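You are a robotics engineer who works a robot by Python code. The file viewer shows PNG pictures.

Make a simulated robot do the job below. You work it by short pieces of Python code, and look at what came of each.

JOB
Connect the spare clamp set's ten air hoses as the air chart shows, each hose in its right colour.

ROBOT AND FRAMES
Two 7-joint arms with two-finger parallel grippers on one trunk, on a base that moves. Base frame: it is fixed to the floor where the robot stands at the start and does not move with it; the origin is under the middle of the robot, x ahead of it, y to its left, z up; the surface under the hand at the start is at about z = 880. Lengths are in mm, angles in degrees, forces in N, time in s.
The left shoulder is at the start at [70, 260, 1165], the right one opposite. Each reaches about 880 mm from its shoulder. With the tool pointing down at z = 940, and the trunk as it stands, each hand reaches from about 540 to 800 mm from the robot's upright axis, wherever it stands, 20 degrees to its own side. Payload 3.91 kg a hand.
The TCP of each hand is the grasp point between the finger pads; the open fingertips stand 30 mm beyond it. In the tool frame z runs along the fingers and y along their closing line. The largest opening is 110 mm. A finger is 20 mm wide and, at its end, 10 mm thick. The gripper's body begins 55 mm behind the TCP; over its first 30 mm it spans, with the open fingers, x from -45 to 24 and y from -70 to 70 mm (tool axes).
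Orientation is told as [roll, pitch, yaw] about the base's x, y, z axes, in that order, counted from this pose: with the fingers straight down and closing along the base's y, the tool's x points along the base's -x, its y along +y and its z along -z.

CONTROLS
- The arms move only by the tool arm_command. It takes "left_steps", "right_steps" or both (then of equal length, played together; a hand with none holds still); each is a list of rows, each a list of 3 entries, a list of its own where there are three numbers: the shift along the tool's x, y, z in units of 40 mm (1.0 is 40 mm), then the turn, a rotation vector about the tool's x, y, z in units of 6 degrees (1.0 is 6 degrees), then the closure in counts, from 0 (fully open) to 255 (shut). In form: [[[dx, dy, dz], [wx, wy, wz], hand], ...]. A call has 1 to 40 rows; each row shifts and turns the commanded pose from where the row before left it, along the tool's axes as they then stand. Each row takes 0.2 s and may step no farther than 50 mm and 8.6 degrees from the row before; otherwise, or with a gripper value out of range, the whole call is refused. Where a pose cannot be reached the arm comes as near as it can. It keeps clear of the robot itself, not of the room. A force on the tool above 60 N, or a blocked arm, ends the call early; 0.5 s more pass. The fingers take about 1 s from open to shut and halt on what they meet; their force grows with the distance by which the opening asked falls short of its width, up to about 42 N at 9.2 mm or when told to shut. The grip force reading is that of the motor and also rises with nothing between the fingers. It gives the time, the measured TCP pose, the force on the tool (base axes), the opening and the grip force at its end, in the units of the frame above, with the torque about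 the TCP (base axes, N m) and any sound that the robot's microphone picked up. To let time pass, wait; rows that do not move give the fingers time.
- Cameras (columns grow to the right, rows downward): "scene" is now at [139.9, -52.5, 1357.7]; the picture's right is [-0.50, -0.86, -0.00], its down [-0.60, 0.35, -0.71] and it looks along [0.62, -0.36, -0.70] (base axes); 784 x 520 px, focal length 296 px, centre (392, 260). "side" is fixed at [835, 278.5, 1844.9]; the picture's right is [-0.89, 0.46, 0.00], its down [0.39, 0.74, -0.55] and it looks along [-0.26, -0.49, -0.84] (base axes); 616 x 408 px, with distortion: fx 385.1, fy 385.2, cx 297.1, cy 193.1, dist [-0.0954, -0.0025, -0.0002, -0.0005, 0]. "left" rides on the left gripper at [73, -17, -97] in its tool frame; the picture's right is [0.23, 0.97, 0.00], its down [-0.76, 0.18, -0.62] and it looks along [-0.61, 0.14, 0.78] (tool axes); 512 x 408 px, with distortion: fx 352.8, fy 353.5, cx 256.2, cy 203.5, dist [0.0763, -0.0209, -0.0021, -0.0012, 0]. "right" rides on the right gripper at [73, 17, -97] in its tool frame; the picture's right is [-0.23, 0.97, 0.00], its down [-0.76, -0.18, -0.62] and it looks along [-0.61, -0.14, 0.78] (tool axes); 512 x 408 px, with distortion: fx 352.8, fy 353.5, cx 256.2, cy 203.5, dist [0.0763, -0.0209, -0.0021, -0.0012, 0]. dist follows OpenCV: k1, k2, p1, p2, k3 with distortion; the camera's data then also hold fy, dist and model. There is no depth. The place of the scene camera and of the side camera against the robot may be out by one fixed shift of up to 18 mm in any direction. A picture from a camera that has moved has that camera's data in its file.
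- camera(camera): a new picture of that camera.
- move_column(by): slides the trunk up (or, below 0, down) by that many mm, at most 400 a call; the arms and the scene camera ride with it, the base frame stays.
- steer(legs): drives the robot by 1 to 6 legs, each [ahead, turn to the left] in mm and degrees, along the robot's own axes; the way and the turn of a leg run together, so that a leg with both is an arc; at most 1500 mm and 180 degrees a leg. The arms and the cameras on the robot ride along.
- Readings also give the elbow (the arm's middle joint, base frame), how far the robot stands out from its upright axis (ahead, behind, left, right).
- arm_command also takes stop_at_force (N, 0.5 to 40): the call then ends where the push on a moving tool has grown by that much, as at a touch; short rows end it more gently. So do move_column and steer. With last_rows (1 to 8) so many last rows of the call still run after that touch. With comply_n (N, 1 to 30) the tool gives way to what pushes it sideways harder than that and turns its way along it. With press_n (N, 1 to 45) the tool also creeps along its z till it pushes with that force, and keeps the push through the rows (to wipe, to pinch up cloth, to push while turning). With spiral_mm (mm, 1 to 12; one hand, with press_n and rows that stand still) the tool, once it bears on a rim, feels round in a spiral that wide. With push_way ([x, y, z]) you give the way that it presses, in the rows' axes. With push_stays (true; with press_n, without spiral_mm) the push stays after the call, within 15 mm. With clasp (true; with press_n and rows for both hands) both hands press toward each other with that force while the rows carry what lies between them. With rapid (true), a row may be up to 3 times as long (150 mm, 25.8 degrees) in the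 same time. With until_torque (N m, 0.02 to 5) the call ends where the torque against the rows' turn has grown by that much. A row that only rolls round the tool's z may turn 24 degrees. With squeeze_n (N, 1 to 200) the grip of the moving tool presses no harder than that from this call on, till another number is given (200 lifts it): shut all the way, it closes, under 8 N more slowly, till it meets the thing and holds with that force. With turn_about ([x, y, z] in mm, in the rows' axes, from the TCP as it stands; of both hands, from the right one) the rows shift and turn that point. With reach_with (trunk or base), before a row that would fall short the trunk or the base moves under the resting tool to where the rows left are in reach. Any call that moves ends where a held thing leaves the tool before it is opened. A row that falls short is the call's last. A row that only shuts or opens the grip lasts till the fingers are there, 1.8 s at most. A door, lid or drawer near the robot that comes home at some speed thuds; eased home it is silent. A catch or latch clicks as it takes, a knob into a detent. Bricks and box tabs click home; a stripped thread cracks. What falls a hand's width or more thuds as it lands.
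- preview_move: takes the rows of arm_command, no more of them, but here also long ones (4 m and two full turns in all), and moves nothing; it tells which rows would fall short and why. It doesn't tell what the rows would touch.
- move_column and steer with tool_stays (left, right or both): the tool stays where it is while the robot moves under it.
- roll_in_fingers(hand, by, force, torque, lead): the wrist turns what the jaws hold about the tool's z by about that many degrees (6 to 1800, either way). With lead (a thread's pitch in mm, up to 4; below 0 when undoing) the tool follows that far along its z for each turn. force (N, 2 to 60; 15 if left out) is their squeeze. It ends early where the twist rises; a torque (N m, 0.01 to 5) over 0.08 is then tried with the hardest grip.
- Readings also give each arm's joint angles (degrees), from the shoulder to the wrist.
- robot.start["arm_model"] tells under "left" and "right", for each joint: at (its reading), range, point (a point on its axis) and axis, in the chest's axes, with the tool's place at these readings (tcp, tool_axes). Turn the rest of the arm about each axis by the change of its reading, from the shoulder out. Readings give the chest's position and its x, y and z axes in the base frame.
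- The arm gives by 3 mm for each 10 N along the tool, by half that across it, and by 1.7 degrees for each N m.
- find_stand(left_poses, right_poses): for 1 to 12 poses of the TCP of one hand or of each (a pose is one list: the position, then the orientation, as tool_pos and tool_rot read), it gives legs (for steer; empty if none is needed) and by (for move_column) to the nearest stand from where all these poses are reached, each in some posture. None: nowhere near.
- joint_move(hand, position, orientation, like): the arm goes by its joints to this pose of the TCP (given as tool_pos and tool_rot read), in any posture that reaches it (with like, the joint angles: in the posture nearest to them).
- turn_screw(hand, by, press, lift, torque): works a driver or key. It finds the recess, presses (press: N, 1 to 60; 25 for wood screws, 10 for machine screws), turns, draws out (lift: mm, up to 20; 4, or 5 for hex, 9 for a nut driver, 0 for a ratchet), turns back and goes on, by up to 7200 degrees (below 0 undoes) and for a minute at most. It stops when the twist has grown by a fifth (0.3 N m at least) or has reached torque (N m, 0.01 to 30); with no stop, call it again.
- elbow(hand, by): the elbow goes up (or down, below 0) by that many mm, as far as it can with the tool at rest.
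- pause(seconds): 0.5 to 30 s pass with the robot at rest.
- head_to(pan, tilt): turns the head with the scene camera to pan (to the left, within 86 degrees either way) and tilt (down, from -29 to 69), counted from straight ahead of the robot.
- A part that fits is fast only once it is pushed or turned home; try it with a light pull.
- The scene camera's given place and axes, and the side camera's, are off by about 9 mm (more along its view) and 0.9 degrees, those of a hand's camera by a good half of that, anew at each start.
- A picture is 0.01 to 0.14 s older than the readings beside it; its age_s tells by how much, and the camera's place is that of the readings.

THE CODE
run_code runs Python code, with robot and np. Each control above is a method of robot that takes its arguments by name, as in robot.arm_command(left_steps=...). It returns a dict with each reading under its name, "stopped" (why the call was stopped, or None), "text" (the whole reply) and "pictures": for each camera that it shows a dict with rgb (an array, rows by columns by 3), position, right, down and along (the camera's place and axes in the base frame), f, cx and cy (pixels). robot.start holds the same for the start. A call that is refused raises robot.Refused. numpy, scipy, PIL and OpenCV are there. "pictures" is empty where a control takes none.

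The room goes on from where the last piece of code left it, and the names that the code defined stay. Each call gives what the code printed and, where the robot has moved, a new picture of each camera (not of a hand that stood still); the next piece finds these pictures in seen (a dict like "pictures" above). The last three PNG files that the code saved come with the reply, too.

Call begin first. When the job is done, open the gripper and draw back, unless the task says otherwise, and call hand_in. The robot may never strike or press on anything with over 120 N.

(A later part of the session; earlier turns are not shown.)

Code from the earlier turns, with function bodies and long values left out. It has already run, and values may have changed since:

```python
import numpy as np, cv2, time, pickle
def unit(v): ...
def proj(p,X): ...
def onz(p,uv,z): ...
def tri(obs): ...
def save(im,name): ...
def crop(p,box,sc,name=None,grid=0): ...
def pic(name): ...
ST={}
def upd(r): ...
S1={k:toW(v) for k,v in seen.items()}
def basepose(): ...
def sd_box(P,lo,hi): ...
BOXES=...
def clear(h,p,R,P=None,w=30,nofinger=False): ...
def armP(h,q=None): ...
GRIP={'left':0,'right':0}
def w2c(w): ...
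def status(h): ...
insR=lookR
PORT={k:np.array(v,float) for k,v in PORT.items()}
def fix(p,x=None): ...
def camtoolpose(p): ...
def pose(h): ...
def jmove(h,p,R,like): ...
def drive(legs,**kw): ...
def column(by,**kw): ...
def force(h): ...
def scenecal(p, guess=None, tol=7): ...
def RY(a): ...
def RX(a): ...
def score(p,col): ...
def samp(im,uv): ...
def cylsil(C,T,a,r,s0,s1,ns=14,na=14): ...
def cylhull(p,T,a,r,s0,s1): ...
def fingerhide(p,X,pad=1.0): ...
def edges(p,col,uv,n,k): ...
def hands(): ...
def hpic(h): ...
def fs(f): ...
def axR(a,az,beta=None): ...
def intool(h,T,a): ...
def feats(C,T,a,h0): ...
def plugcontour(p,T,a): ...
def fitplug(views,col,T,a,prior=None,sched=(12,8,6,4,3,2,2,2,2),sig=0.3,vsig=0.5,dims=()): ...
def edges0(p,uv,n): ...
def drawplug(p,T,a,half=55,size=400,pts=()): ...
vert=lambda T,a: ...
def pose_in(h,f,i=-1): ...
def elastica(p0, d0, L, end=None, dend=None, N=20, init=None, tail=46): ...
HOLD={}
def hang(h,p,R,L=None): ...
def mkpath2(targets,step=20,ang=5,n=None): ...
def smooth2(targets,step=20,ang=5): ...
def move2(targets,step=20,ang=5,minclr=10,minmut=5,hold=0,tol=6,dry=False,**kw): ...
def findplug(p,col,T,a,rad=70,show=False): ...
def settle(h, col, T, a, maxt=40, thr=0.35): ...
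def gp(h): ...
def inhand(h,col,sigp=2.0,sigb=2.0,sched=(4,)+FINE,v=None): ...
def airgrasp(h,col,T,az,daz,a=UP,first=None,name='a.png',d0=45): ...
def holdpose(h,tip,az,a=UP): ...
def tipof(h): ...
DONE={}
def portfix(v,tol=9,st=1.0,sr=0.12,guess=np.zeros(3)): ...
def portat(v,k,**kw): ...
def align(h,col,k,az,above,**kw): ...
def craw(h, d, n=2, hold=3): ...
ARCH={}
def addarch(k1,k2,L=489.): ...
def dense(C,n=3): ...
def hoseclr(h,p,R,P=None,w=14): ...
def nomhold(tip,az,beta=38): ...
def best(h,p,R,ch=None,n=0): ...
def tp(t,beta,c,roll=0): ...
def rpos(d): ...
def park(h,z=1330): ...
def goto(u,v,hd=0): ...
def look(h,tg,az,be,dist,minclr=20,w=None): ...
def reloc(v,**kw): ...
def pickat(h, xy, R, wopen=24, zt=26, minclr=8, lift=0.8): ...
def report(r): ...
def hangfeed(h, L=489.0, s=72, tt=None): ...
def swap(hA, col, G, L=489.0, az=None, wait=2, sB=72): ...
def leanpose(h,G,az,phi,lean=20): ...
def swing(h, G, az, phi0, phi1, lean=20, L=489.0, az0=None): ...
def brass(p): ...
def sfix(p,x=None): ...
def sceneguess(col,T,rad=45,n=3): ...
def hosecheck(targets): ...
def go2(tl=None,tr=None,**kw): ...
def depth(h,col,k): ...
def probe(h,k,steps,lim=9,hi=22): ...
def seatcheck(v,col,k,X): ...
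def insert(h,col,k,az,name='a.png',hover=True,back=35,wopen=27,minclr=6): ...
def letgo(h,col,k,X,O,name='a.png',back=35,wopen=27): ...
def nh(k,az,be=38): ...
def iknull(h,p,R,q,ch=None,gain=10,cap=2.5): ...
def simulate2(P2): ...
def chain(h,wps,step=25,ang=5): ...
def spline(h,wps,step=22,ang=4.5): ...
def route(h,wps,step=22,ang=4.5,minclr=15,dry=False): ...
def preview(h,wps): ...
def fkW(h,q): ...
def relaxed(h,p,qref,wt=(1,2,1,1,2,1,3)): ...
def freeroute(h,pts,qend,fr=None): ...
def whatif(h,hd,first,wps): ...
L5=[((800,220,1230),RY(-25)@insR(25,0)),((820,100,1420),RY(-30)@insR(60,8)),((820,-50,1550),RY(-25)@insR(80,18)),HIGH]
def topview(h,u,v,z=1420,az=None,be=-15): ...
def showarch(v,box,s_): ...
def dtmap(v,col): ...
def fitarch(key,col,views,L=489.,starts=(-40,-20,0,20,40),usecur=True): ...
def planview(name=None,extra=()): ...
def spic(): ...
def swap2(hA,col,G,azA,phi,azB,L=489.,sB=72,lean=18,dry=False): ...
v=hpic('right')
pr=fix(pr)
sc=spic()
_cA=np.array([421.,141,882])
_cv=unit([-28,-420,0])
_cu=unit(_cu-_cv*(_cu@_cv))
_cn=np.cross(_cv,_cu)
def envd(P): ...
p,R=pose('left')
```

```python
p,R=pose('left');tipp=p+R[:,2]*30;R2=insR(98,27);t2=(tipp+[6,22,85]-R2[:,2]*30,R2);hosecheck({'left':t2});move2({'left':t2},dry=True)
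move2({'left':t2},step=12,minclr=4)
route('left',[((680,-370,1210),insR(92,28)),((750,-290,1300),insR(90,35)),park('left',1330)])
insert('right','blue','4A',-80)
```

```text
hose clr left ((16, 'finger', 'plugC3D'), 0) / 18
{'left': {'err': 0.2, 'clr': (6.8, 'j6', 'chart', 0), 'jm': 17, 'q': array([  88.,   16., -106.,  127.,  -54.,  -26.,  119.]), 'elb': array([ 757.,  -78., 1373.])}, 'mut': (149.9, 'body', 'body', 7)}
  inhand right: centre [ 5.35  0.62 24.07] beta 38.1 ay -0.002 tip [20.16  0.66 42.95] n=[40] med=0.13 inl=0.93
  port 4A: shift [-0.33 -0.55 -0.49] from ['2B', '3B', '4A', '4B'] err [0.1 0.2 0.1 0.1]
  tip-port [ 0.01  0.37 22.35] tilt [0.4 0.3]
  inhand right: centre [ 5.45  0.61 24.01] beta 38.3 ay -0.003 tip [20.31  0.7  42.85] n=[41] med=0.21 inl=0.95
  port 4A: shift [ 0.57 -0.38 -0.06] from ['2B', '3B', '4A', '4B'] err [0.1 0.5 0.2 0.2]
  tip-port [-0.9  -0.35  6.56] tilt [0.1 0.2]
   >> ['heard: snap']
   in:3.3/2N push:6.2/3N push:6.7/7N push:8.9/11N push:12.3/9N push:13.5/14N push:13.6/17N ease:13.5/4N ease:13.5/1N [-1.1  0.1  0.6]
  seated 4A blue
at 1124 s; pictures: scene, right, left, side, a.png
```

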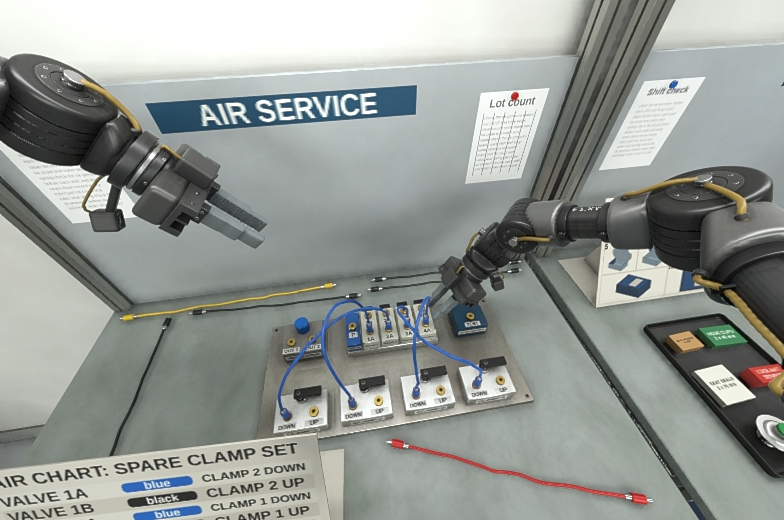

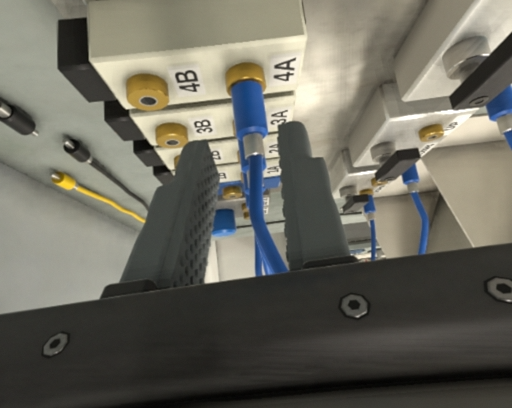

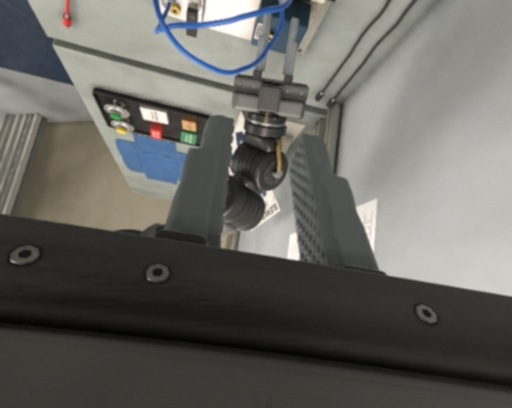

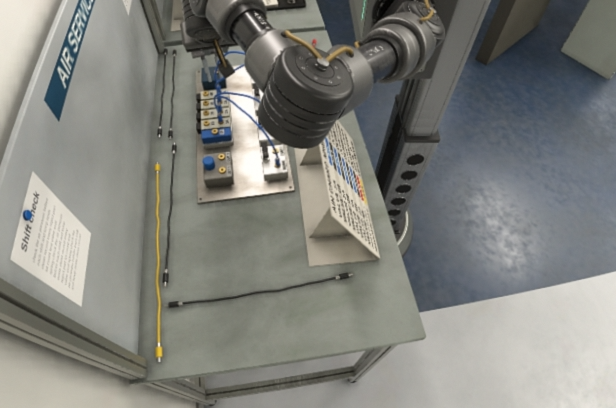

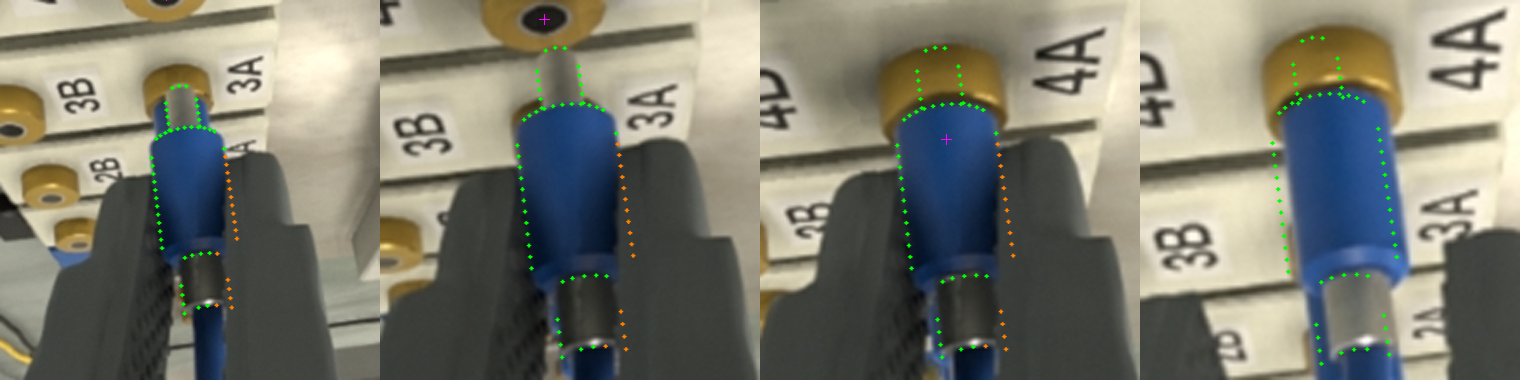

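```python
addarch('4A','C3D')
p,R=pose('right');go2(None,(p+[20,-75,70],R));p,R=pose('right');go2(None,(p+[-40,-30,170],insR(-100,15)),step=25)
def archsurvey(new=(),name='a.png'):
    move2({'left':((800,-80,1340),insR(80,30))},step=30)
    V=[topview('right',740,-560,1400,be=-6),topview('right',760,-720,1350,be=0)];move2({'right':park('right',1340)},step=30)
    V.append(topview('left',760,-150,1380,be=0));move2({'left':((800,-60,1340),insR(80,30))},step=30,hold=1);V.append(spic())
    for k in list(ARCH): fitarch(k,DONE[k.split('-')[0]],V,L=LEN.get(k,489.),starts=(-40,-20,0,20,40) if k in new else ())
    save(np.hstack([showarch(V[0],(60,0,460,290),1.4)[:400],showarch(V[2],(60,0,460,290),1.4)[:400],showarch(V[3],(230,270,560,470),2)[:400]]),name);return V
LEN={}
VW=archsurvey(['4A-C3D'])
def scan(h,k,azs,be=36):
    for az in azs: print(' ',h,k,az,hoseclr(h,*nh(k,az,be))[:2],clear(h,*nh(k,az,be),nofinger=True))
scan('left','3B',(50,60,70));scan('right','C4U',(-80,-100,-120));scan('right','4B',(-70,-90));scan('left','C3U',(125,140,155,170));scan('right','C3U',(-130,-150,-170))
planview('b.png');
```

```text
hose clr right ((15, 'finger', '4A-C3D'), 0) / 20
  hose clr right ((88, 'finger', '4A-C3D'), 0) / 30
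2A-C1D 21.8 [[807.0, -397.0, 1022.0], [794.0, -356.0, 1062.0], [765.0, -308.0, 1082.0], [729.0, -261.0, 1082.0], [694.0, -217.0, 1064.0], [665.0, -184.0, 1024.0]]
1A-C2D 29.8 [[811.0, -358.0, 1024.0], [803.0, -337.0, 1078.0], [771.0, -305.0, 1115.0], [718.0, -281.0, 1118.0], [675.0, -282.0, 1079.0], [659.0, -294.0, 1024.0]]
3A-C4D 31.3 [[806.0, -445.0, 1022.0], [777.0, -427.0, 1069.0], [724.0, -436.0, 1091.0], [676.0, -468.0, 1084.0], [651.0, -516.0, 1061.0], [646.0, -559.0, 1022.0]]
4A-C3D 36.9 [[807.0, -501.0, 1024.0], [785.0, -493.0, 1078.0], [749.0, -475.0, 1121.0], [699.0, -448.0, 1124.0], [663.0, -434.0, 1081.0], [645.0, -440.0, 1025.0]]
  left 3B 50 [(15, 'body', '2A-C1D'), (21, 'finger', 'plug3A')] (57.7, 'cam', 'valves')
  left 3B 60 [(12, 'body', '1A-C2D'), (13, 'body', '2A-C1D')] (51.4, 'cam', 'valves')
  left 3B 70 [(0, 'body', '2A-C1D'), (4, 'body', '1A-C2D')] (50.4, 'cam', 'valves')
  right C4U -80 [(36, 'finger', 'plugC4D'), (43, 'finger', '3A-C4D')] (31.7, 'body', 'levers')
  right C4U -100 [(36, 'finger', 'plugC4D'), (43, 'finger', '3A-C4D')] (32.1, 'body', 'levers')
  right C4U -120 [(32, 'finger', 'plugC4D'), (40, 'finger', '3A-C4D')] (37.1, 'body', 'levers')
  right 4B -70 [(19, 'finger', 'plug4A'), (26, 'finger', '4A-C3D')] (58.5, 'cam', 'leak')
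  right 4B -90 [(11, 'body', '4A-C3D'), (17, 'finger', 'plug4A')] (58.4, 'cam', 'leak')
  left C3U 125 [(-8, 'body', '4A-C3D'), (17, 'finger', 'plugC3D')] (32.1, 'body', 'levers')
  left C3U 140 [(-10, 'body', '4A-C3D'), (19, 'finger', 'plugC3D')] (38.6, 'body', 'levers')
  left C3U 155 [(-13, 'body', '4A-C3D'), (20, 'body', '3A-C4D')] (51.4, 'body', 'levers')
  left C3U 170 [(-6, 'body', '4A-C3D'), (12, 'body', '3A-C4D')] (63.9, 'body', 'levers')
  right C3U -130 [(-7, 'body', '3A-C4D'), (30, 'finger', 'plugC3D')] (33.3, 'body', 'levers')
  right C3U -150 [(-13, 'body', '3A-C4D'), (28, 'finger', 'plugC3D')] (46.7, 'body', 'levers')
  right C3U -170 [(-2, 'body', '3A-C4D'), (14, 'body', '4A-C3D')] (63.9, 'body', 'levers')
at 1148 s; pictures: scene, right, left, side, a.png, b.png
```

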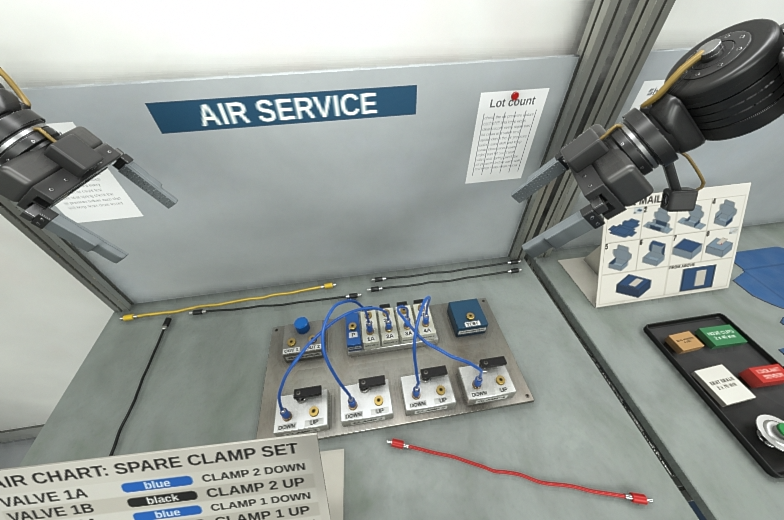

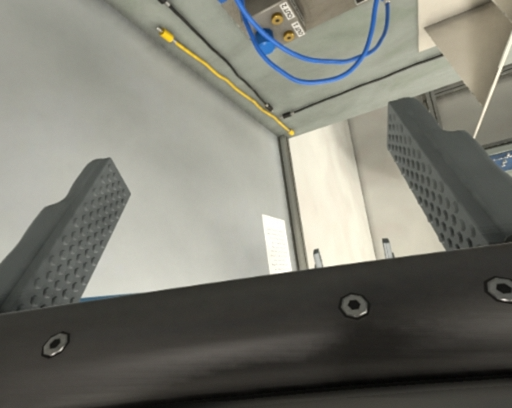

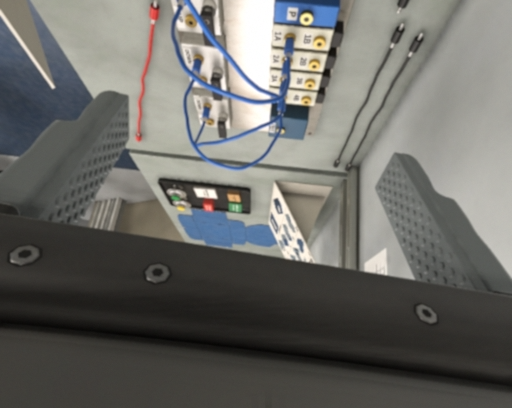

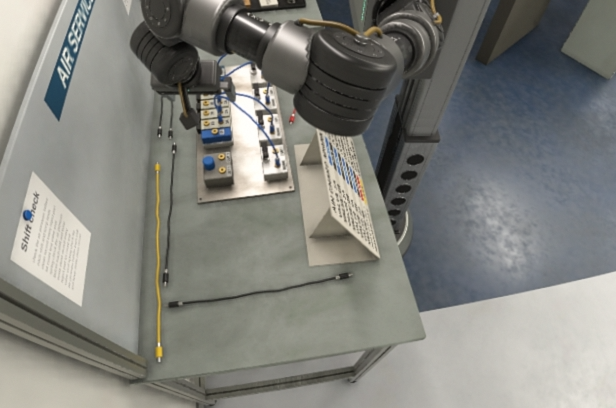

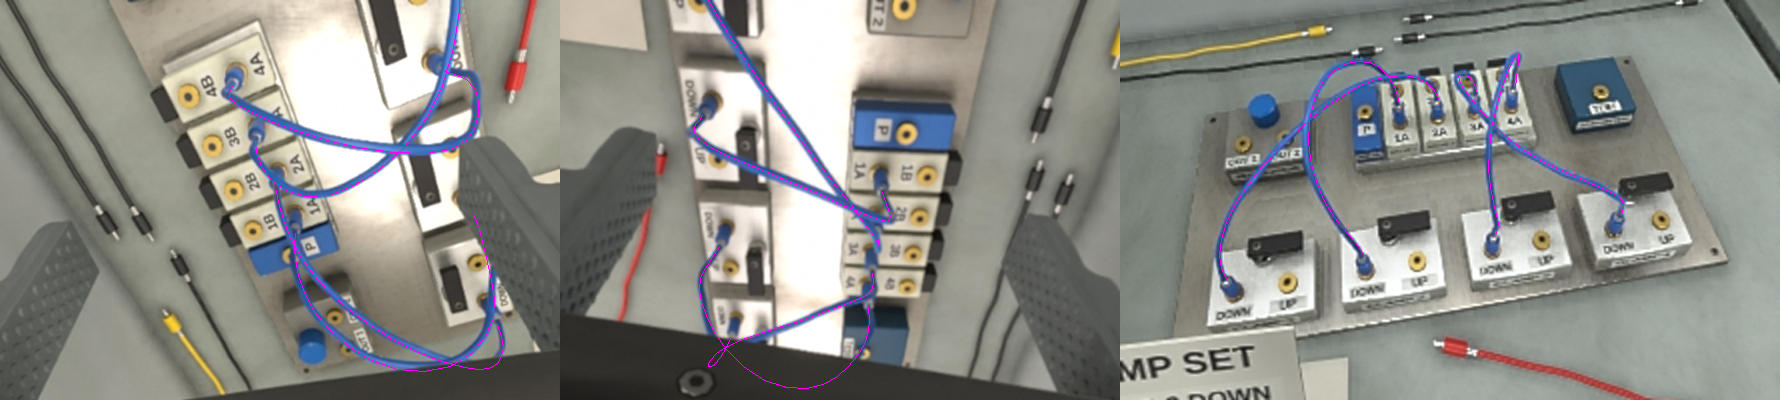

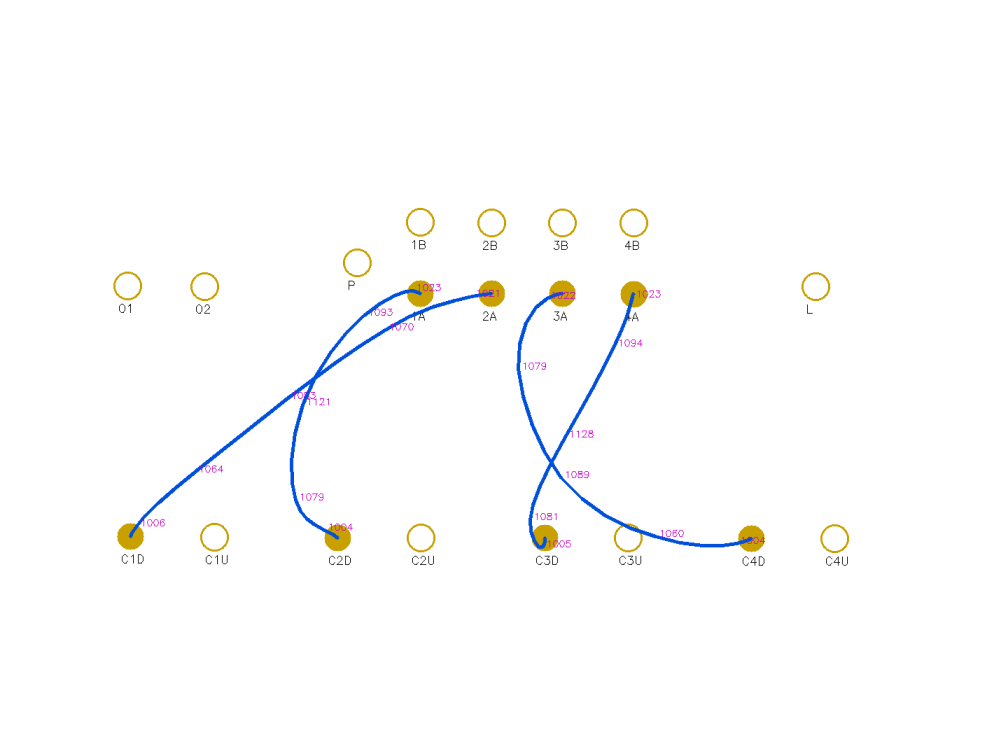

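```python
route('left',[((830,20,1190),RY(-12)@insR(65,10))])
v2=look('left',(915,186,885),8,-25,240,w=50);print(status('left'))
c=onz(v2,proj(v2,(960,186,887))[0],887.3);T,s_=findplug(v2,'black',c+[24,0,0],np.array([-1.,0,0]),rad=30)
f=fitplug([v2],'black',T,[-1,0,0],prior=lambda T,a:np.r_[(T[2]-887.3)/.3,a[2]/.02]);print(s_,fs(f));save(drawplug(v2,f['T'],f['a'],60,400),'a.png')
g=f['T']+72*f['a'];print(g)
if abs(g[0]-910.5)<4 and abs(g[1]-186.5)<4:
    v=pickat('left',g[:2],insR(-1,-15))
    move2({'left':((820,190,1030),insR(0,-14))},step=20)
    drive([[0,15]],tool_stays='left')
    route('left',[((810,170,1230),RY(-25)@insR(25,0)),L5[1]]);route('left',L5[2:]);print(status('left'))
```

```text
left: p=[ 905.   194.5 1004.5] z=[ 0.42  0.06 -0.91] x=[0.9  0.13 0.42] F=[-0.7  0.6  0.3] w=50.4 gf=0.1 q=[  90.   67. -124.   77.  -35.   -5.  -61.] elb=[ 598.  210. 1374.] clr=(95.0, 'cam', 'wall')
0.94 T=[986.9 187.  887.2] a=[-1.    0.01 -0.  ] n=[61] med=0.14 inl=0.89
[914.93 187.76 887.16]
at 1155 s; pictures: scene, left, side, a.png
```

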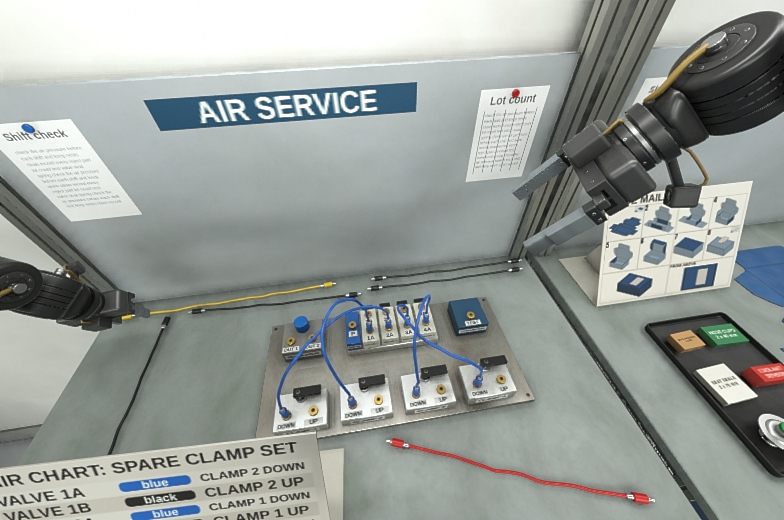

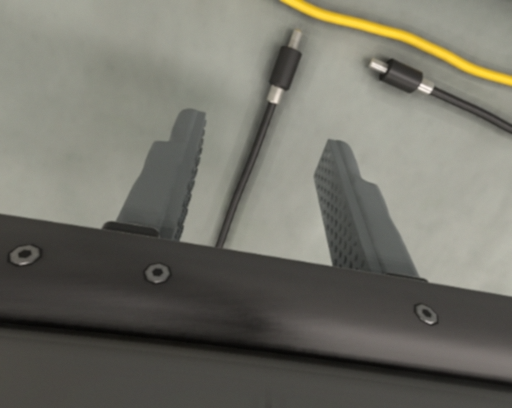

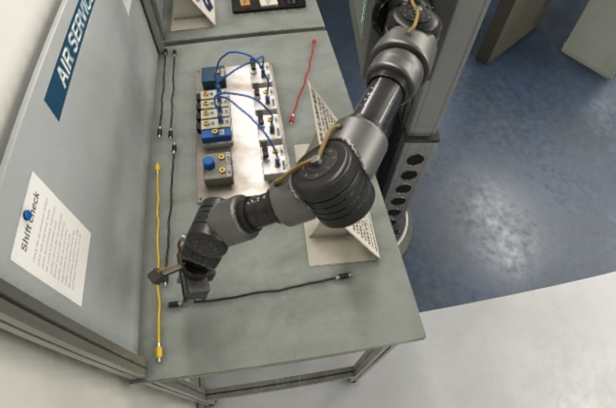

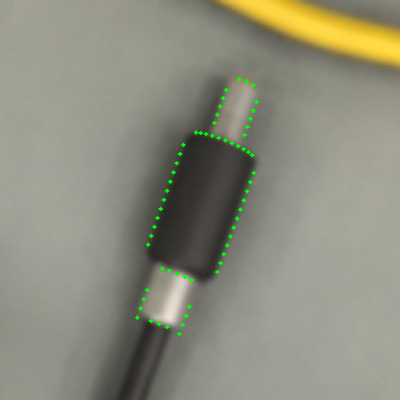

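```python
v=pickat('left',g[:2],insR(-0.6,-15))
move2({'left':((820,190,1030),insR(0,-14))},step=20)
drive([[0,15]],tool_stays='left')
route('left',[((810,170,1230),RY(-25)@insR(25,0)),L5[1]]);route('left',L5[2:]);print(status('left'))
drive([[0,-21]])
move2({'left':((790,-400,1565),RY(-10)@insR(82,20))},step=15,ang=3)
upd(robot.pause(seconds=15))
Tg=hangfeed('left')+[0,8,-10];T,s_=sceneguess('black',Tg,rad=25)
GRIP['right']=w2c(60)
airgrasp('right','black',T,-105,-30,d0=60)
```

```text
touch at [ 0.2  0.2 -0.6]
left: p=[908.3 188.  911.6] z=[ 0.26 -0.01 -0.97] x=[ 0.96 -0.01  0.26] F=[-0.3  0.3  0.7] w=4.7 gf=42.6 q=[  76.   54. -123.   55.  -32.   12.  -69.] elb=[ 644.  156. 1309.] clr=(67.5, 'cam', 'wall')
base [ 273.74 -344.96    6.9 ]
left: p=[ 779.7 -280.2 1565. ] z=[ 0.21 -0.37 -0.9 ] x=[ 0.05  0.93 -0.37] F=[-0.5 -0.4  0. ] w=4.8 gf=41.6 q=[ 145.    6. -105.   69.  -69.   55.   72.] elb=[ 527.  -45. 1692.] clr=(108.4, 'j5', 'lamp')
base [ 274.62 -346.04  -13.9 ]
  scene guess [[763.4, -502.5, 1173.8, 0.9], [767.7, -505.7, 1173.8, 0.9], [772.6, -507.3, 1173.8, 0.9]]
  settled 13s spread 0.06 score 1.14 T=[ 781.1 -497.2 1170.7] a=[-0.06 -0.02  1.  ] n=[58] med=0.33 inl=0.62
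  settled 48s spread 0.09 score 1.12 T=[ 769.2 -503.9 1177.7] a=[-0.02 -0.04  1.  ] n=[53] med=0.14 inl=0.87
  2 views T=[ 767.6 -507.9 1178.7] a=[0.02 0.04 1.  ] n=[63, 60] med=0.1 inl=0.93 0.2
  3 views T=[ 767.4 -508.  1178.9] a=[0.02 0.04 1.  ] n=[63, 58, 63] med=0.11 inl=0.95 0.3
  in tool: centre [ 3.87  0.97 23.97] beta 38.1 ay -0.004
  inhand right: centre [ 4.51  0.45 23.47] beta 38.6 ay 0.003 tip [19.47  0.39 42.23] n=[42] med=0.12 inl=0.98
right: p=[ 766.  -517.3 1225. ] z=[ 0.15  0.56 -0.82] x=[-0.21 -0.79 -0.58] F=[ 0.1  0.1 -0.1] w=13.1 gf=41.6 q=[ 110.   27. -112.  106.  -36.   18.   89.] elb=[ 567. -837. 1498.] clr=(211.2, 'body', 'wall')
at 1281 s; pictures: scene, right, left, side, a.png
```

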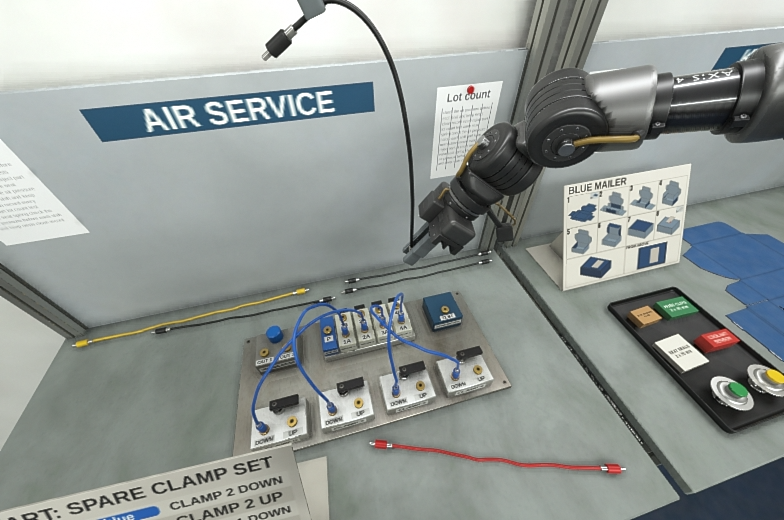

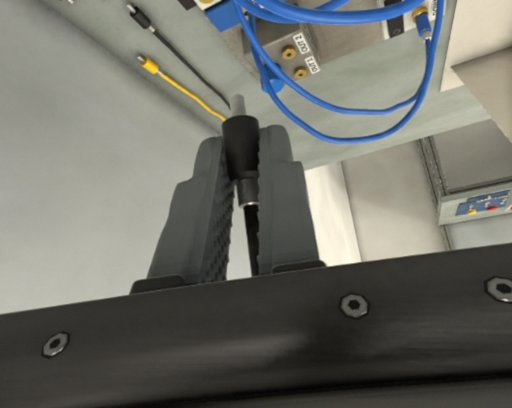

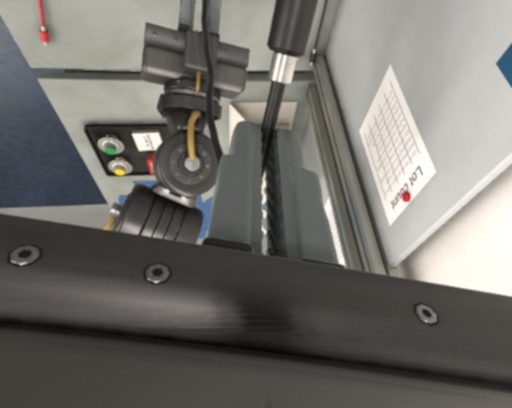

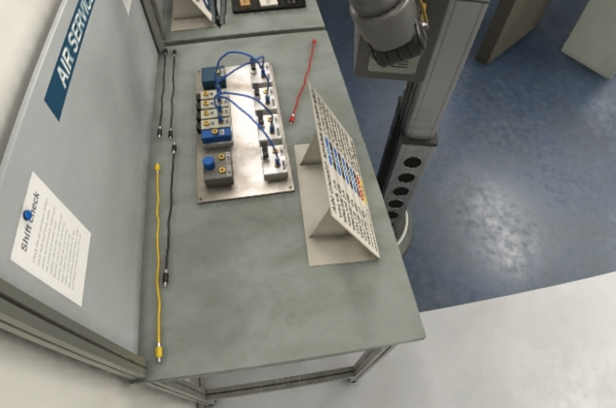

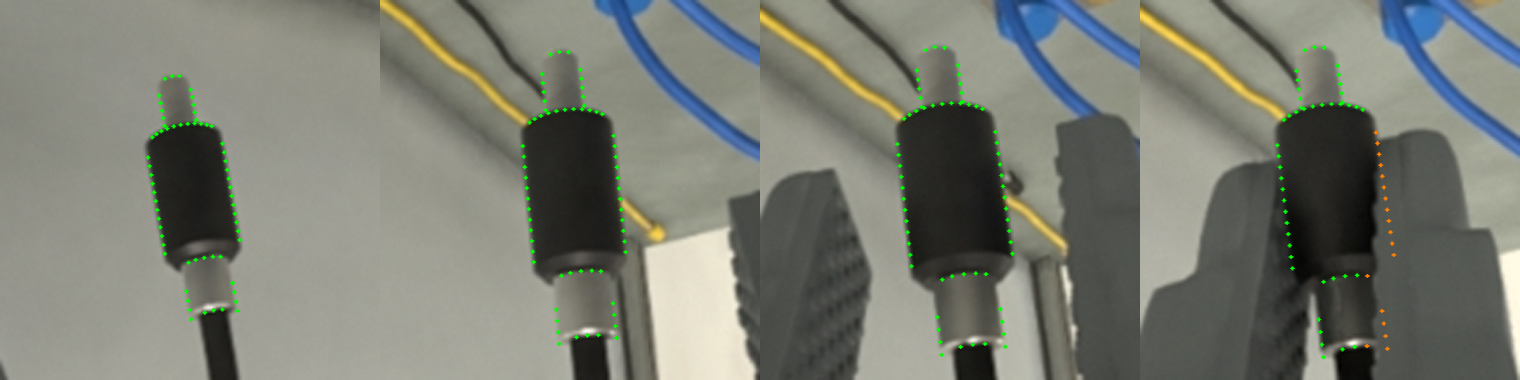

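```python
lib23=r'''
def settle(h,col,T,a,maxt=30,thr=0.5):
    t0=ST['time']
    while True:
        L=[]
        for i in range(3):
            v=hpic(h)
            if i==0:
                T,sc_=findplug(v,col,T,a,rad=80);uv=proj(v,T+24*a)[0];x0,y0=int(max(uv[0]-32,0)),int(max(uv[1]-45,0));win=cv2.createHanningWindow((64,90),cv2.CV_32F)
            im=np.ascontiguousarray(score(v,col)[y0:y0+90,x0:x0+64])
            if i==0: im0=im;L.append((0,0))
            else:
                try: M_=cv2.findTransformECC(im0,im,np.eye(2,3,dtype=np.float32),cv2.MOTION_TRANSLATION,(3,50,1e-4))[1];L.append(M_[:,2])
                except cv2.error: L.append((9,9))
            if i<2: upd(robot.pause(seconds=0.7))
        sp=np.ptp(np.array(L),axis=0).max()
        if sp<thr or ST['time']-t0>maxt: break
        upd(robot.pause(seconds=8))
    T,sc_=findplug(v,col,T,a,rad=30)
    f=fitplug([v],col,T,a,prior=lambda T_,a_:np.r_[(a_-a)/0.08,(T_-T)@unit(T-v['position'])/10],sched=(6,4,3,2,2,2,2))
    print(f'  settled {ST["time"]-t0:.0f}s spread {sp:.2f} score {sc_}',fs(f));return v,f
'''
open('lib23.py','w').write(lib23); exec(lib23)
Tg=swap2('right','black',(735,-540,1515),-100,52,68)
T,s_=sceneguess('black',Tg,rad=25)
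airgrasp('left','black',T,105,-30,d0=65)
```

```text
scene guess [[806.9, -443.2, 1177.6, 0.9], [806.9, -443.2, 1177.6, 0.9], [806.9, -443.2, 1177.6, 0.9]]
  settled 1s spread 0.19 score 0.73 T=[ 800.8 -460.  1175.8] a=[ 0.18 -0.04  0.98] n=[60] med=0.18 inl=0.87
  settled 1s spread 0.41 score 1.08 T=[ 804.  -453.8 1178.6] a=[0.21 0.04 0.98] n=[61] med=0.13 inl=0.9
  2 views T=[ 802.9 -452.6 1180.5] a=[0.2  0.07 0.98] n=[57, 60] med=0.17 inl=0.91 0.7
  3 views T=[ 803.1 -451.4 1181.1] a=[0.2  0.08 0.98] n=[59, 59, 62] med=0.17 inl=0.93 0.7
  in tool: centre [ 4.95  0.78 22.19] beta 37.5 ay 0.004
  inhand left: centre [ 4.17  1.17 23.94] beta 38.1 ay -0.001 tip [18.97  1.19 42.83] n=[40] med=0.12 inl=0.97
left: p=[ 808.7 -436.6 1225.4] z=[ 0.   -0.65 -0.76] x=[-0.33  0.72 -0.61] F=[-0.  -0.3 -0.2] w=13.6 gf=41.7 q=[102.  31. -99. 108. -43.   6. 115.] elb=[ 771.  -31. 1450.] clr=(156.2, 'body', 'wall')
at 1319 s; pictures: scene, right, left, side, a.png
```

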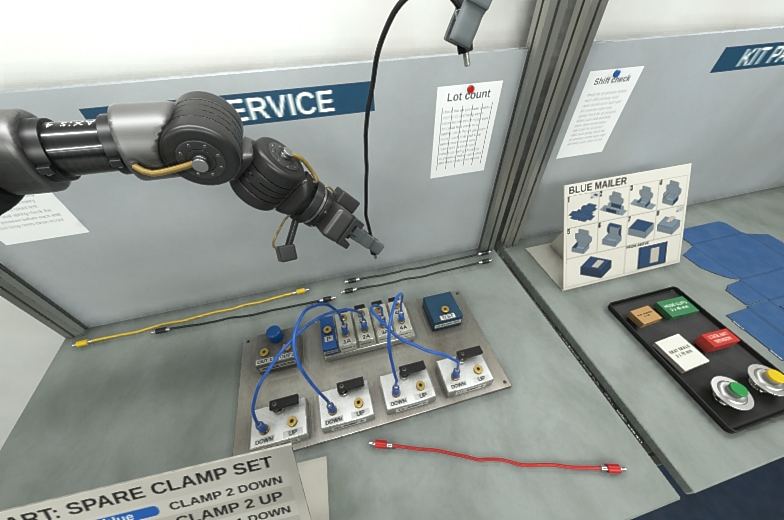

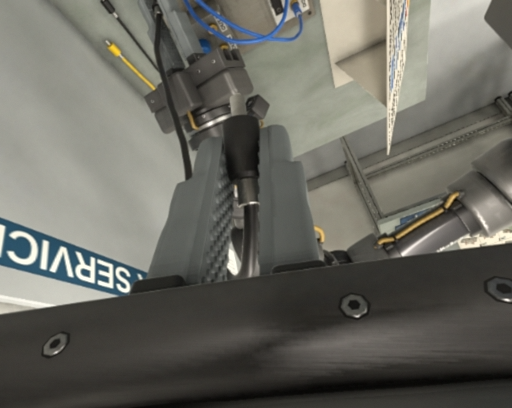

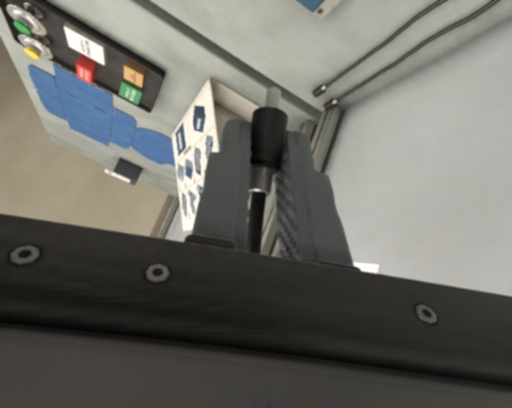

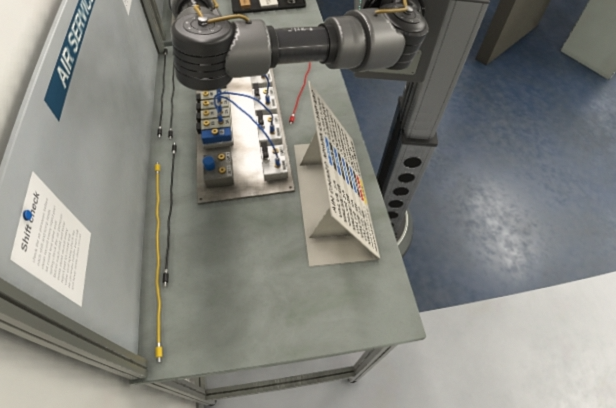

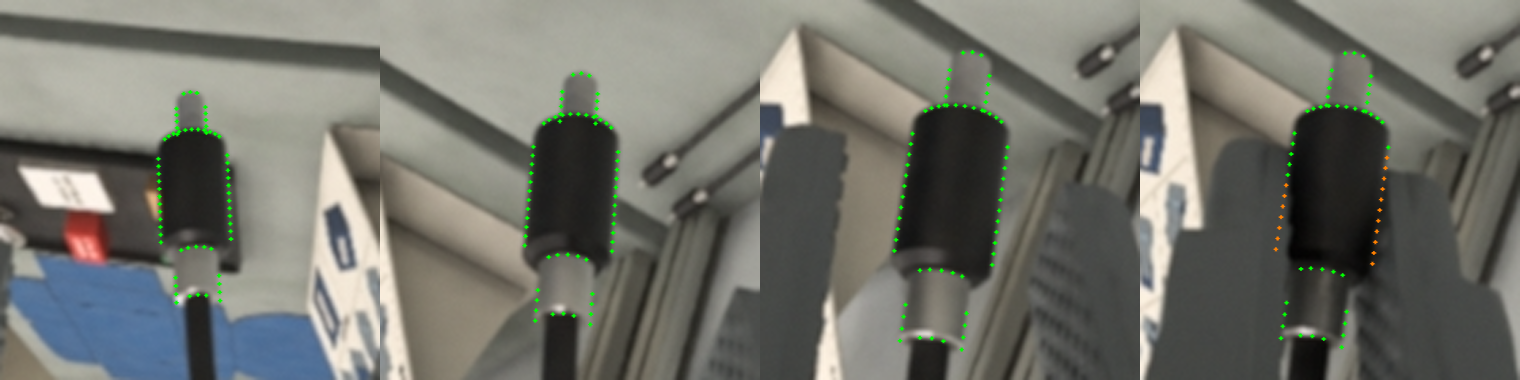

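```python
scan('left','4B',(52,60),38);scan('right','C3U',(-120,-135,-150),38)
go2(holdpose('left',(865,-480,1160),62),holdpose('right',(660,-540,1230),-115))
go2(holdpose('left',PORT['4B']+[12,8,50],56),holdpose('right',(625,-520,1120),-130),hold=2)
v=hpic('left');reloc(v);print(status('left'));print(status('right'))
insert('left','black','4B',56)
```

```text
left 4B 52 [(15, 'body', '3A-C4D'), (21, 'finger', 'plug4A')] (52.2, 'cam', 'valves')
  left 4B 60 [(10, 'body', '3A-C4D'), (19, 'body', '2A-C1D')] (46.9, 'cam', 'valves')
  right C3U -120 [(-14, 'body', '3A-C4D'), (31, 'body', 'plugC4D')] (29.8, 'body', 'levers')
  right C3U -135 [(-11, 'body', '3A-C4D'), (30, 'body', 'plugC4D')] (34.2, 'body', 'levers')
  right C3U -150 [(-11, 'body', '3A-C4D'), (28, 'finger', 'plugC3D')] (46.6, 'body', 'levers')
  hose clr left ((94, 'finger', '4A-C3D'), 0) / 46
  hose clr right ((150, 'finger', '4A-C3D'), 44) / 46
  hose clr left ((39, 'finger', '4A-C3D'), 26) / 29
  hose clr right ((74, 'finger', '3A-C4D'), 27) / 29
reloc failed ['4B'] [0.]
left: p=[ 872.6 -483.3 1045.4] z=[-0.35 -0.51 -0.79] x=[ 0.44  0.65 -0.62] F=[-0.3  0.4 -0.2] w=13.6 gf=42.0 q=[  88.    6. -121.   55.  -34.   45.   49.] elb=[ 777. -190. 1353.] clr=(49.7, 'j6', 'wall')
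right: p=[ 621.9 -531.1 1163.3] z=[ 0.38  0.48 -0.79] x=[-0.51 -0.6  -0.62] F=[ 0.6 -0.  -0.6] w=13.4 gf=41.8 q=[ 123.   23. -146.  144.   -5.  -30.  114.] elb=[ 548. -818. 1557.] clr=(218.2, 'body', 'chart')
  inhand left: centre [ 4.12  1.21 23.99] beta 38.2 ay 0.001 tip [18.97  1.19 42.84] n=[39] med=0.17 inl=0.97
  port 4B: shift [ 0.84 -0.5   0.11] from ['4B'] err [0.]
  tip-port [-0.87  0.43 22.01] tilt [ 0.1 -0.2]
  inhand left: centre [ 4.14  1.22 23.99] beta 38.2 ay 0.002 tip [18.99  1.17 42.84] n=[32] med=0.15 inl=0.94
  port 4B: shift [ 2.23 -0.77 -0.12] from ['4B'] err [0.]
  tip-port [-1.39  0.31  7.22] tilt [ 0.1 -0.1]
   >> ['heard: snap']
   in:2.8/2N push:5.8/3N push:6.4/8N push:8.2/11N push:12.2/10N push:12.3/15N push:12.3/18N ease:12.2/4N ease:12.2/2N [-3.2 -1.2  2.2]
  seated 4B black
at 1349 s; pictures: scene, right, left, side, a.png
```

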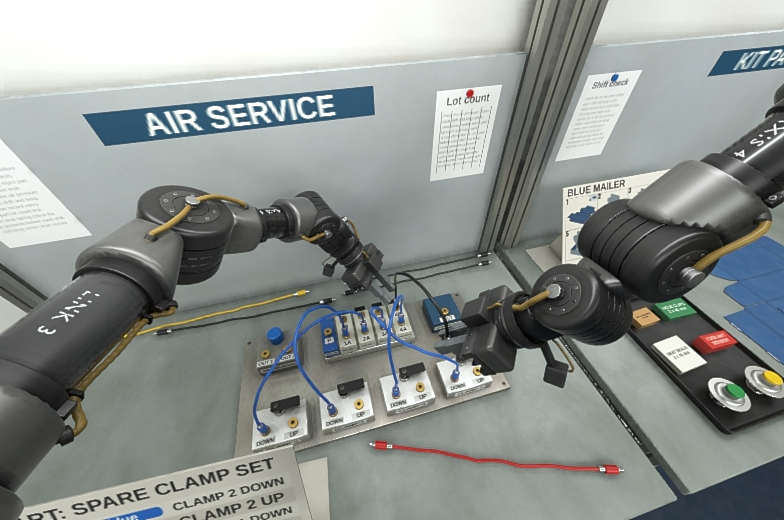

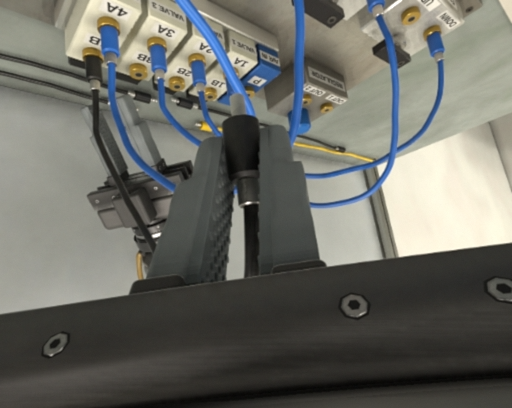

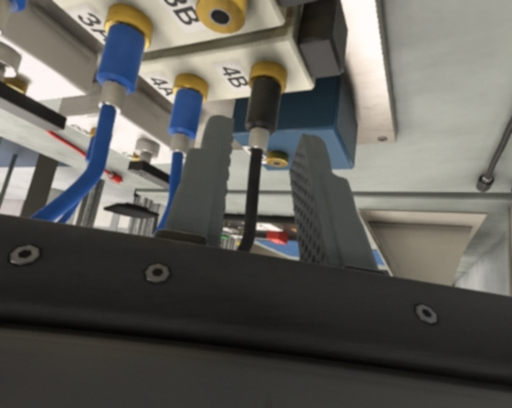

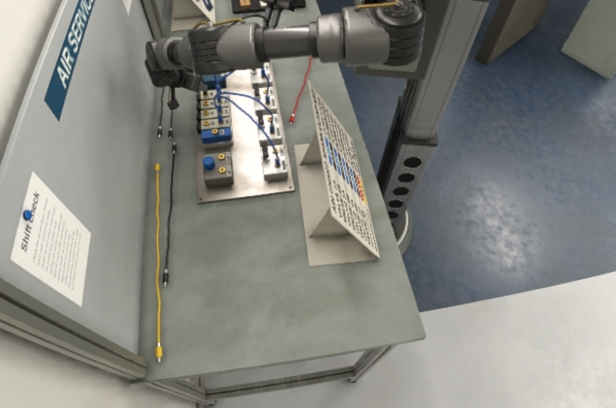

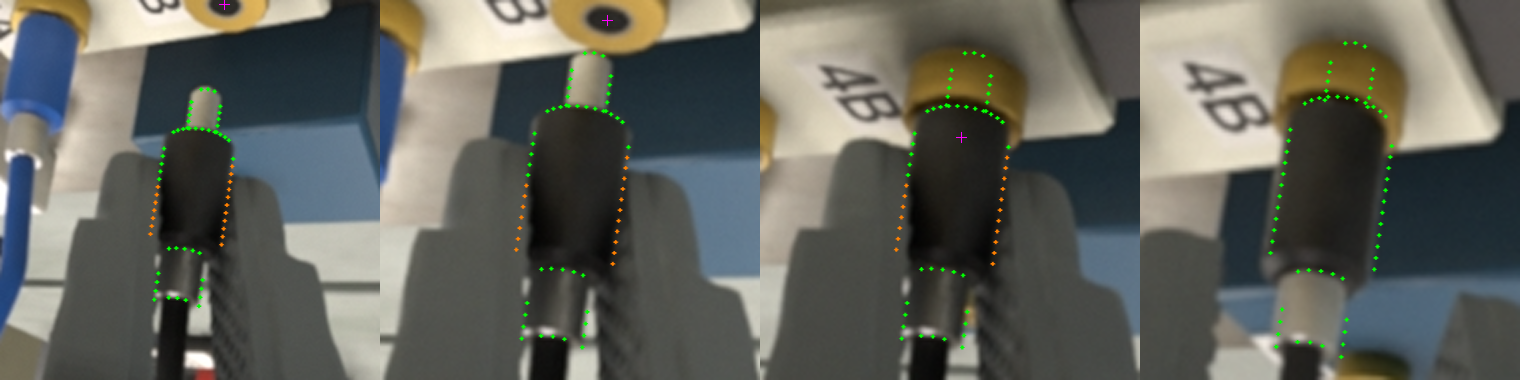

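```python
import inspect, os, glob
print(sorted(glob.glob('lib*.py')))
status()
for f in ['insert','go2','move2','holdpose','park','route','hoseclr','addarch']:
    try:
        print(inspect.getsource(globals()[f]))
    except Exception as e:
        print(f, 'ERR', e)
```

```text
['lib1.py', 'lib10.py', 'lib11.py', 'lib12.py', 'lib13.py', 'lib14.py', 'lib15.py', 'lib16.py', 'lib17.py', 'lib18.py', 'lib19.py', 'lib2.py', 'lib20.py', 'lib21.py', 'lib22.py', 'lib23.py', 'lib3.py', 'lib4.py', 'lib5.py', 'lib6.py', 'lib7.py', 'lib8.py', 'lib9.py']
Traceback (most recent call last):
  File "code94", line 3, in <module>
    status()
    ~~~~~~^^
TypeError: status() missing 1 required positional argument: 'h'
at 1349 s; pictures: none, as the robot has not moved
```

```python
import re
src={}
for i in range(1,24):
    t=open(f'lib{i}.py').read()
    parts=re.split(r'(?m)^(?=def )',t)
    for p_ in parts:
        m=re.match(r'def (\w+)',p_)
        if m: src[m.group(1)]=(i,p_)
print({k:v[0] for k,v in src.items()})
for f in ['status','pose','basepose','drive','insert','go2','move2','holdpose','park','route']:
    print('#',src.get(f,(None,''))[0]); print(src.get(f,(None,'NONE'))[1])
```

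```text
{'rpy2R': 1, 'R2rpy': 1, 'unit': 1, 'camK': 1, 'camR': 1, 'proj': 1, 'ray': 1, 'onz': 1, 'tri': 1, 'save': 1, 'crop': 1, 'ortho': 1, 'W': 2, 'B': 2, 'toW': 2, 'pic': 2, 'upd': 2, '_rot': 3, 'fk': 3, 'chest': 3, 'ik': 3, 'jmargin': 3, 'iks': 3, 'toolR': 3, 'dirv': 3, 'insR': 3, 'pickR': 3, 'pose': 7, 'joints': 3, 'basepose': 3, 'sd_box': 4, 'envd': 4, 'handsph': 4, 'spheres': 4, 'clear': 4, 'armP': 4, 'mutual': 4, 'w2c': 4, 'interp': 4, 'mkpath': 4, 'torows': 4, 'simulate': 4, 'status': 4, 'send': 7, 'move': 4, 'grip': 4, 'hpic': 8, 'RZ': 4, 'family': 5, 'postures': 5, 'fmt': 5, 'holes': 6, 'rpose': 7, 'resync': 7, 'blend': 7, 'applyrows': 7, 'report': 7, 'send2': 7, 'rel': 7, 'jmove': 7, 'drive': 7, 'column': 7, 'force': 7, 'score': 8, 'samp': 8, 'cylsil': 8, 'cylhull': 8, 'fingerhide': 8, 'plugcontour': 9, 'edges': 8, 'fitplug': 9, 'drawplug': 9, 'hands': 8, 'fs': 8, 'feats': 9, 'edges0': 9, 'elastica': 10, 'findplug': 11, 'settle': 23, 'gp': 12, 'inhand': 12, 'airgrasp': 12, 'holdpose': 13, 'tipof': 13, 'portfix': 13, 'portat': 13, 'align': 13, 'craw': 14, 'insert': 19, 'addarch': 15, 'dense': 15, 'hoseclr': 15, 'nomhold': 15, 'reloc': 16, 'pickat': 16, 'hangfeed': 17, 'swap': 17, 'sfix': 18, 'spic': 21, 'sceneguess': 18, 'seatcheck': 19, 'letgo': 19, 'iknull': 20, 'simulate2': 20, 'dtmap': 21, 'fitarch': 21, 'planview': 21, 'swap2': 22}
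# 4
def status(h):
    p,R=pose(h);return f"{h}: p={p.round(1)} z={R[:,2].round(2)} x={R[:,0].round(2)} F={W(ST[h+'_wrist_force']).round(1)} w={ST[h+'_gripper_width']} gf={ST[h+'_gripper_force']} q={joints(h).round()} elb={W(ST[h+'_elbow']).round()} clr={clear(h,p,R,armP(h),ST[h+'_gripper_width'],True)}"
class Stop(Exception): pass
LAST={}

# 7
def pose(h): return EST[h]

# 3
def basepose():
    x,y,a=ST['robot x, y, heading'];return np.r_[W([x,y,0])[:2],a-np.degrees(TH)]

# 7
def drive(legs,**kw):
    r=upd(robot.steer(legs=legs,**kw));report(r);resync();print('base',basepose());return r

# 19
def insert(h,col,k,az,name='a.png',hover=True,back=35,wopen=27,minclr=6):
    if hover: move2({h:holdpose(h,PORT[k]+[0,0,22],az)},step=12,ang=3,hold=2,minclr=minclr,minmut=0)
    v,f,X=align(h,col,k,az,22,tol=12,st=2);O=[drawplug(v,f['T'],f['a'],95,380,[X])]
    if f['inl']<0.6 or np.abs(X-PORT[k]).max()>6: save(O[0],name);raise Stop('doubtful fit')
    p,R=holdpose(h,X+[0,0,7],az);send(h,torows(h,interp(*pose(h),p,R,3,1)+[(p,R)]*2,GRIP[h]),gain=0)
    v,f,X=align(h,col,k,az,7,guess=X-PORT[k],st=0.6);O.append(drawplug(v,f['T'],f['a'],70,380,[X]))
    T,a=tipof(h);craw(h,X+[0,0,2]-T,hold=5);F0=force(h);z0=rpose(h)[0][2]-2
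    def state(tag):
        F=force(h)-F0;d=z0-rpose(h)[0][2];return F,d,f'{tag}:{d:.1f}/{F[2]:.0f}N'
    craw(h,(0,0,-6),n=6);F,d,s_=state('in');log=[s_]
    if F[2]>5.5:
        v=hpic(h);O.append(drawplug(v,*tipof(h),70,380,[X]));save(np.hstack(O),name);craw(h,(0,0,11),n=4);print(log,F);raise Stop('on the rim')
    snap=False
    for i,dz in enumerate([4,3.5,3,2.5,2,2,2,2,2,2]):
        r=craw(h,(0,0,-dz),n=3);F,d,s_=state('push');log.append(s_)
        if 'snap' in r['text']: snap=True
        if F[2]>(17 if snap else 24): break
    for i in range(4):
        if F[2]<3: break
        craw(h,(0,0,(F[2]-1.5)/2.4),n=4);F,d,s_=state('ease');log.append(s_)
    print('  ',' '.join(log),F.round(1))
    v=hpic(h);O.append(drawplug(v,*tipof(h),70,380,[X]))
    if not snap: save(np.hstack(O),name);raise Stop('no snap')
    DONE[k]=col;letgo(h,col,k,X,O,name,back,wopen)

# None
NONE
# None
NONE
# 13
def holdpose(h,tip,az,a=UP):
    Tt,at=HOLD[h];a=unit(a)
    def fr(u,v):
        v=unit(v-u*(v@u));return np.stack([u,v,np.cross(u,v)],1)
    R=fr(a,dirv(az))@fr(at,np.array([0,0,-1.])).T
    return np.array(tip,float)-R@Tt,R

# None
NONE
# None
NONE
at 1349 s; pictures: none, as the robot has not moved
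```

```python
print(status('left'));print(status('right'));print(basepose(),ST['time'],DONE,list(ARCH))
print({k:v.round(1).tolist() for k,v in PORT.items()})
print(HOLD, tipof('right'))
s=spic();save(cv2.resize(s['rgb'],None,fx=1.6,fy=1.6,interpolation=cv2.INTER_CUBIC),'a.png')
sd=pic('side');save(cv2.resize(sd['rgb'],None,fx=2,fy=2,interpolation=cv2.INTER_CUBIC),'b.png')
planview('c.png',extra=[('left',*pose('left')),('right',*pose('right'))])
```

```text
left: p=[ 874.9 -474.7 1010.3] z=[-0.35 -0.51 -0.79] x=[ 0.44  0.65 -0.62] F=[-0.3  0.  -0.4] w=27.4 gf=0.0 q=[  83.    5. -122.   50.  -32.   46.   45.] elb=[ 769. -193. 1333.] clr=(49.2, 'j6', 'wall')
right: p=[ 621.9 -531.1 1163.3] z=[ 0.38  0.48 -0.79] x=[-0.51 -0.6  -0.62] F=[-0.2 -0.1 -1. ] w=13.0 gf=41.9 q=[ 121.   22. -147.  144.   -4.  -30.  113.] elb=[ 553. -821. 1554.] clr=(218.2, 'body', 'chart')
[ 274.62 -346.04  -13.9 ] 1348.7 {'2A': 'blue', 'C1D': 'blue', '1A': 'blue', 'C2D': 'blue', 'C4D': 'blue', '3A': 'blue', 'C3D': 'blue', '4A': 'blue', '4B': 'black'} ['2A-C1D', '1A-C2D', '3A-C4D', '4A-C3D']
{'1A': [809.3, -362.9, 950.3], '1B': [855.5, -363.1, 950.2], 'C1D': [651.5, -175.0, 933.5], 'C1U': [651.2, -229.1, 933.0], '2A': [809.2, -409.1, 950.3], '2B': [855.4, -409.2, 950.2], 'C2D': [650.9, -309.4, 932.7], 'C2U': [650.9, -363.6, 932.6], '3A': [809.2, -455.3, 950.3], '3B': [855.3, -455.4, 950.3], 'C3D': [650.8, -444.0, 932.7], 'C3U': [650.6, -498.1, 932.6], '4A': [809.0, -501.4, 950.4], '4B': [855.1, -501.6, 950.3], 'C4D': [650.4, -578.2, 932.5], 'C4U': [650.3, -632.2, 932.4], 'P': [829.5, -321.8, 950.1], 'O1': [814.2, -173.1, 943.5], 'O2': [814.0, -222.9, 943.6], 'L': [813.7, -619.6, 942.3]}
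{'right': (array([19.47,  0.39, 42.23]), array([-0.62,  0.  , -0.78]))} (array([ 627.95, -522.2 , 1118.06]), array([ 0.01, -0.  ,  1.  ]))
at 1349 s; pictures: a.png, b.png, c.png
```

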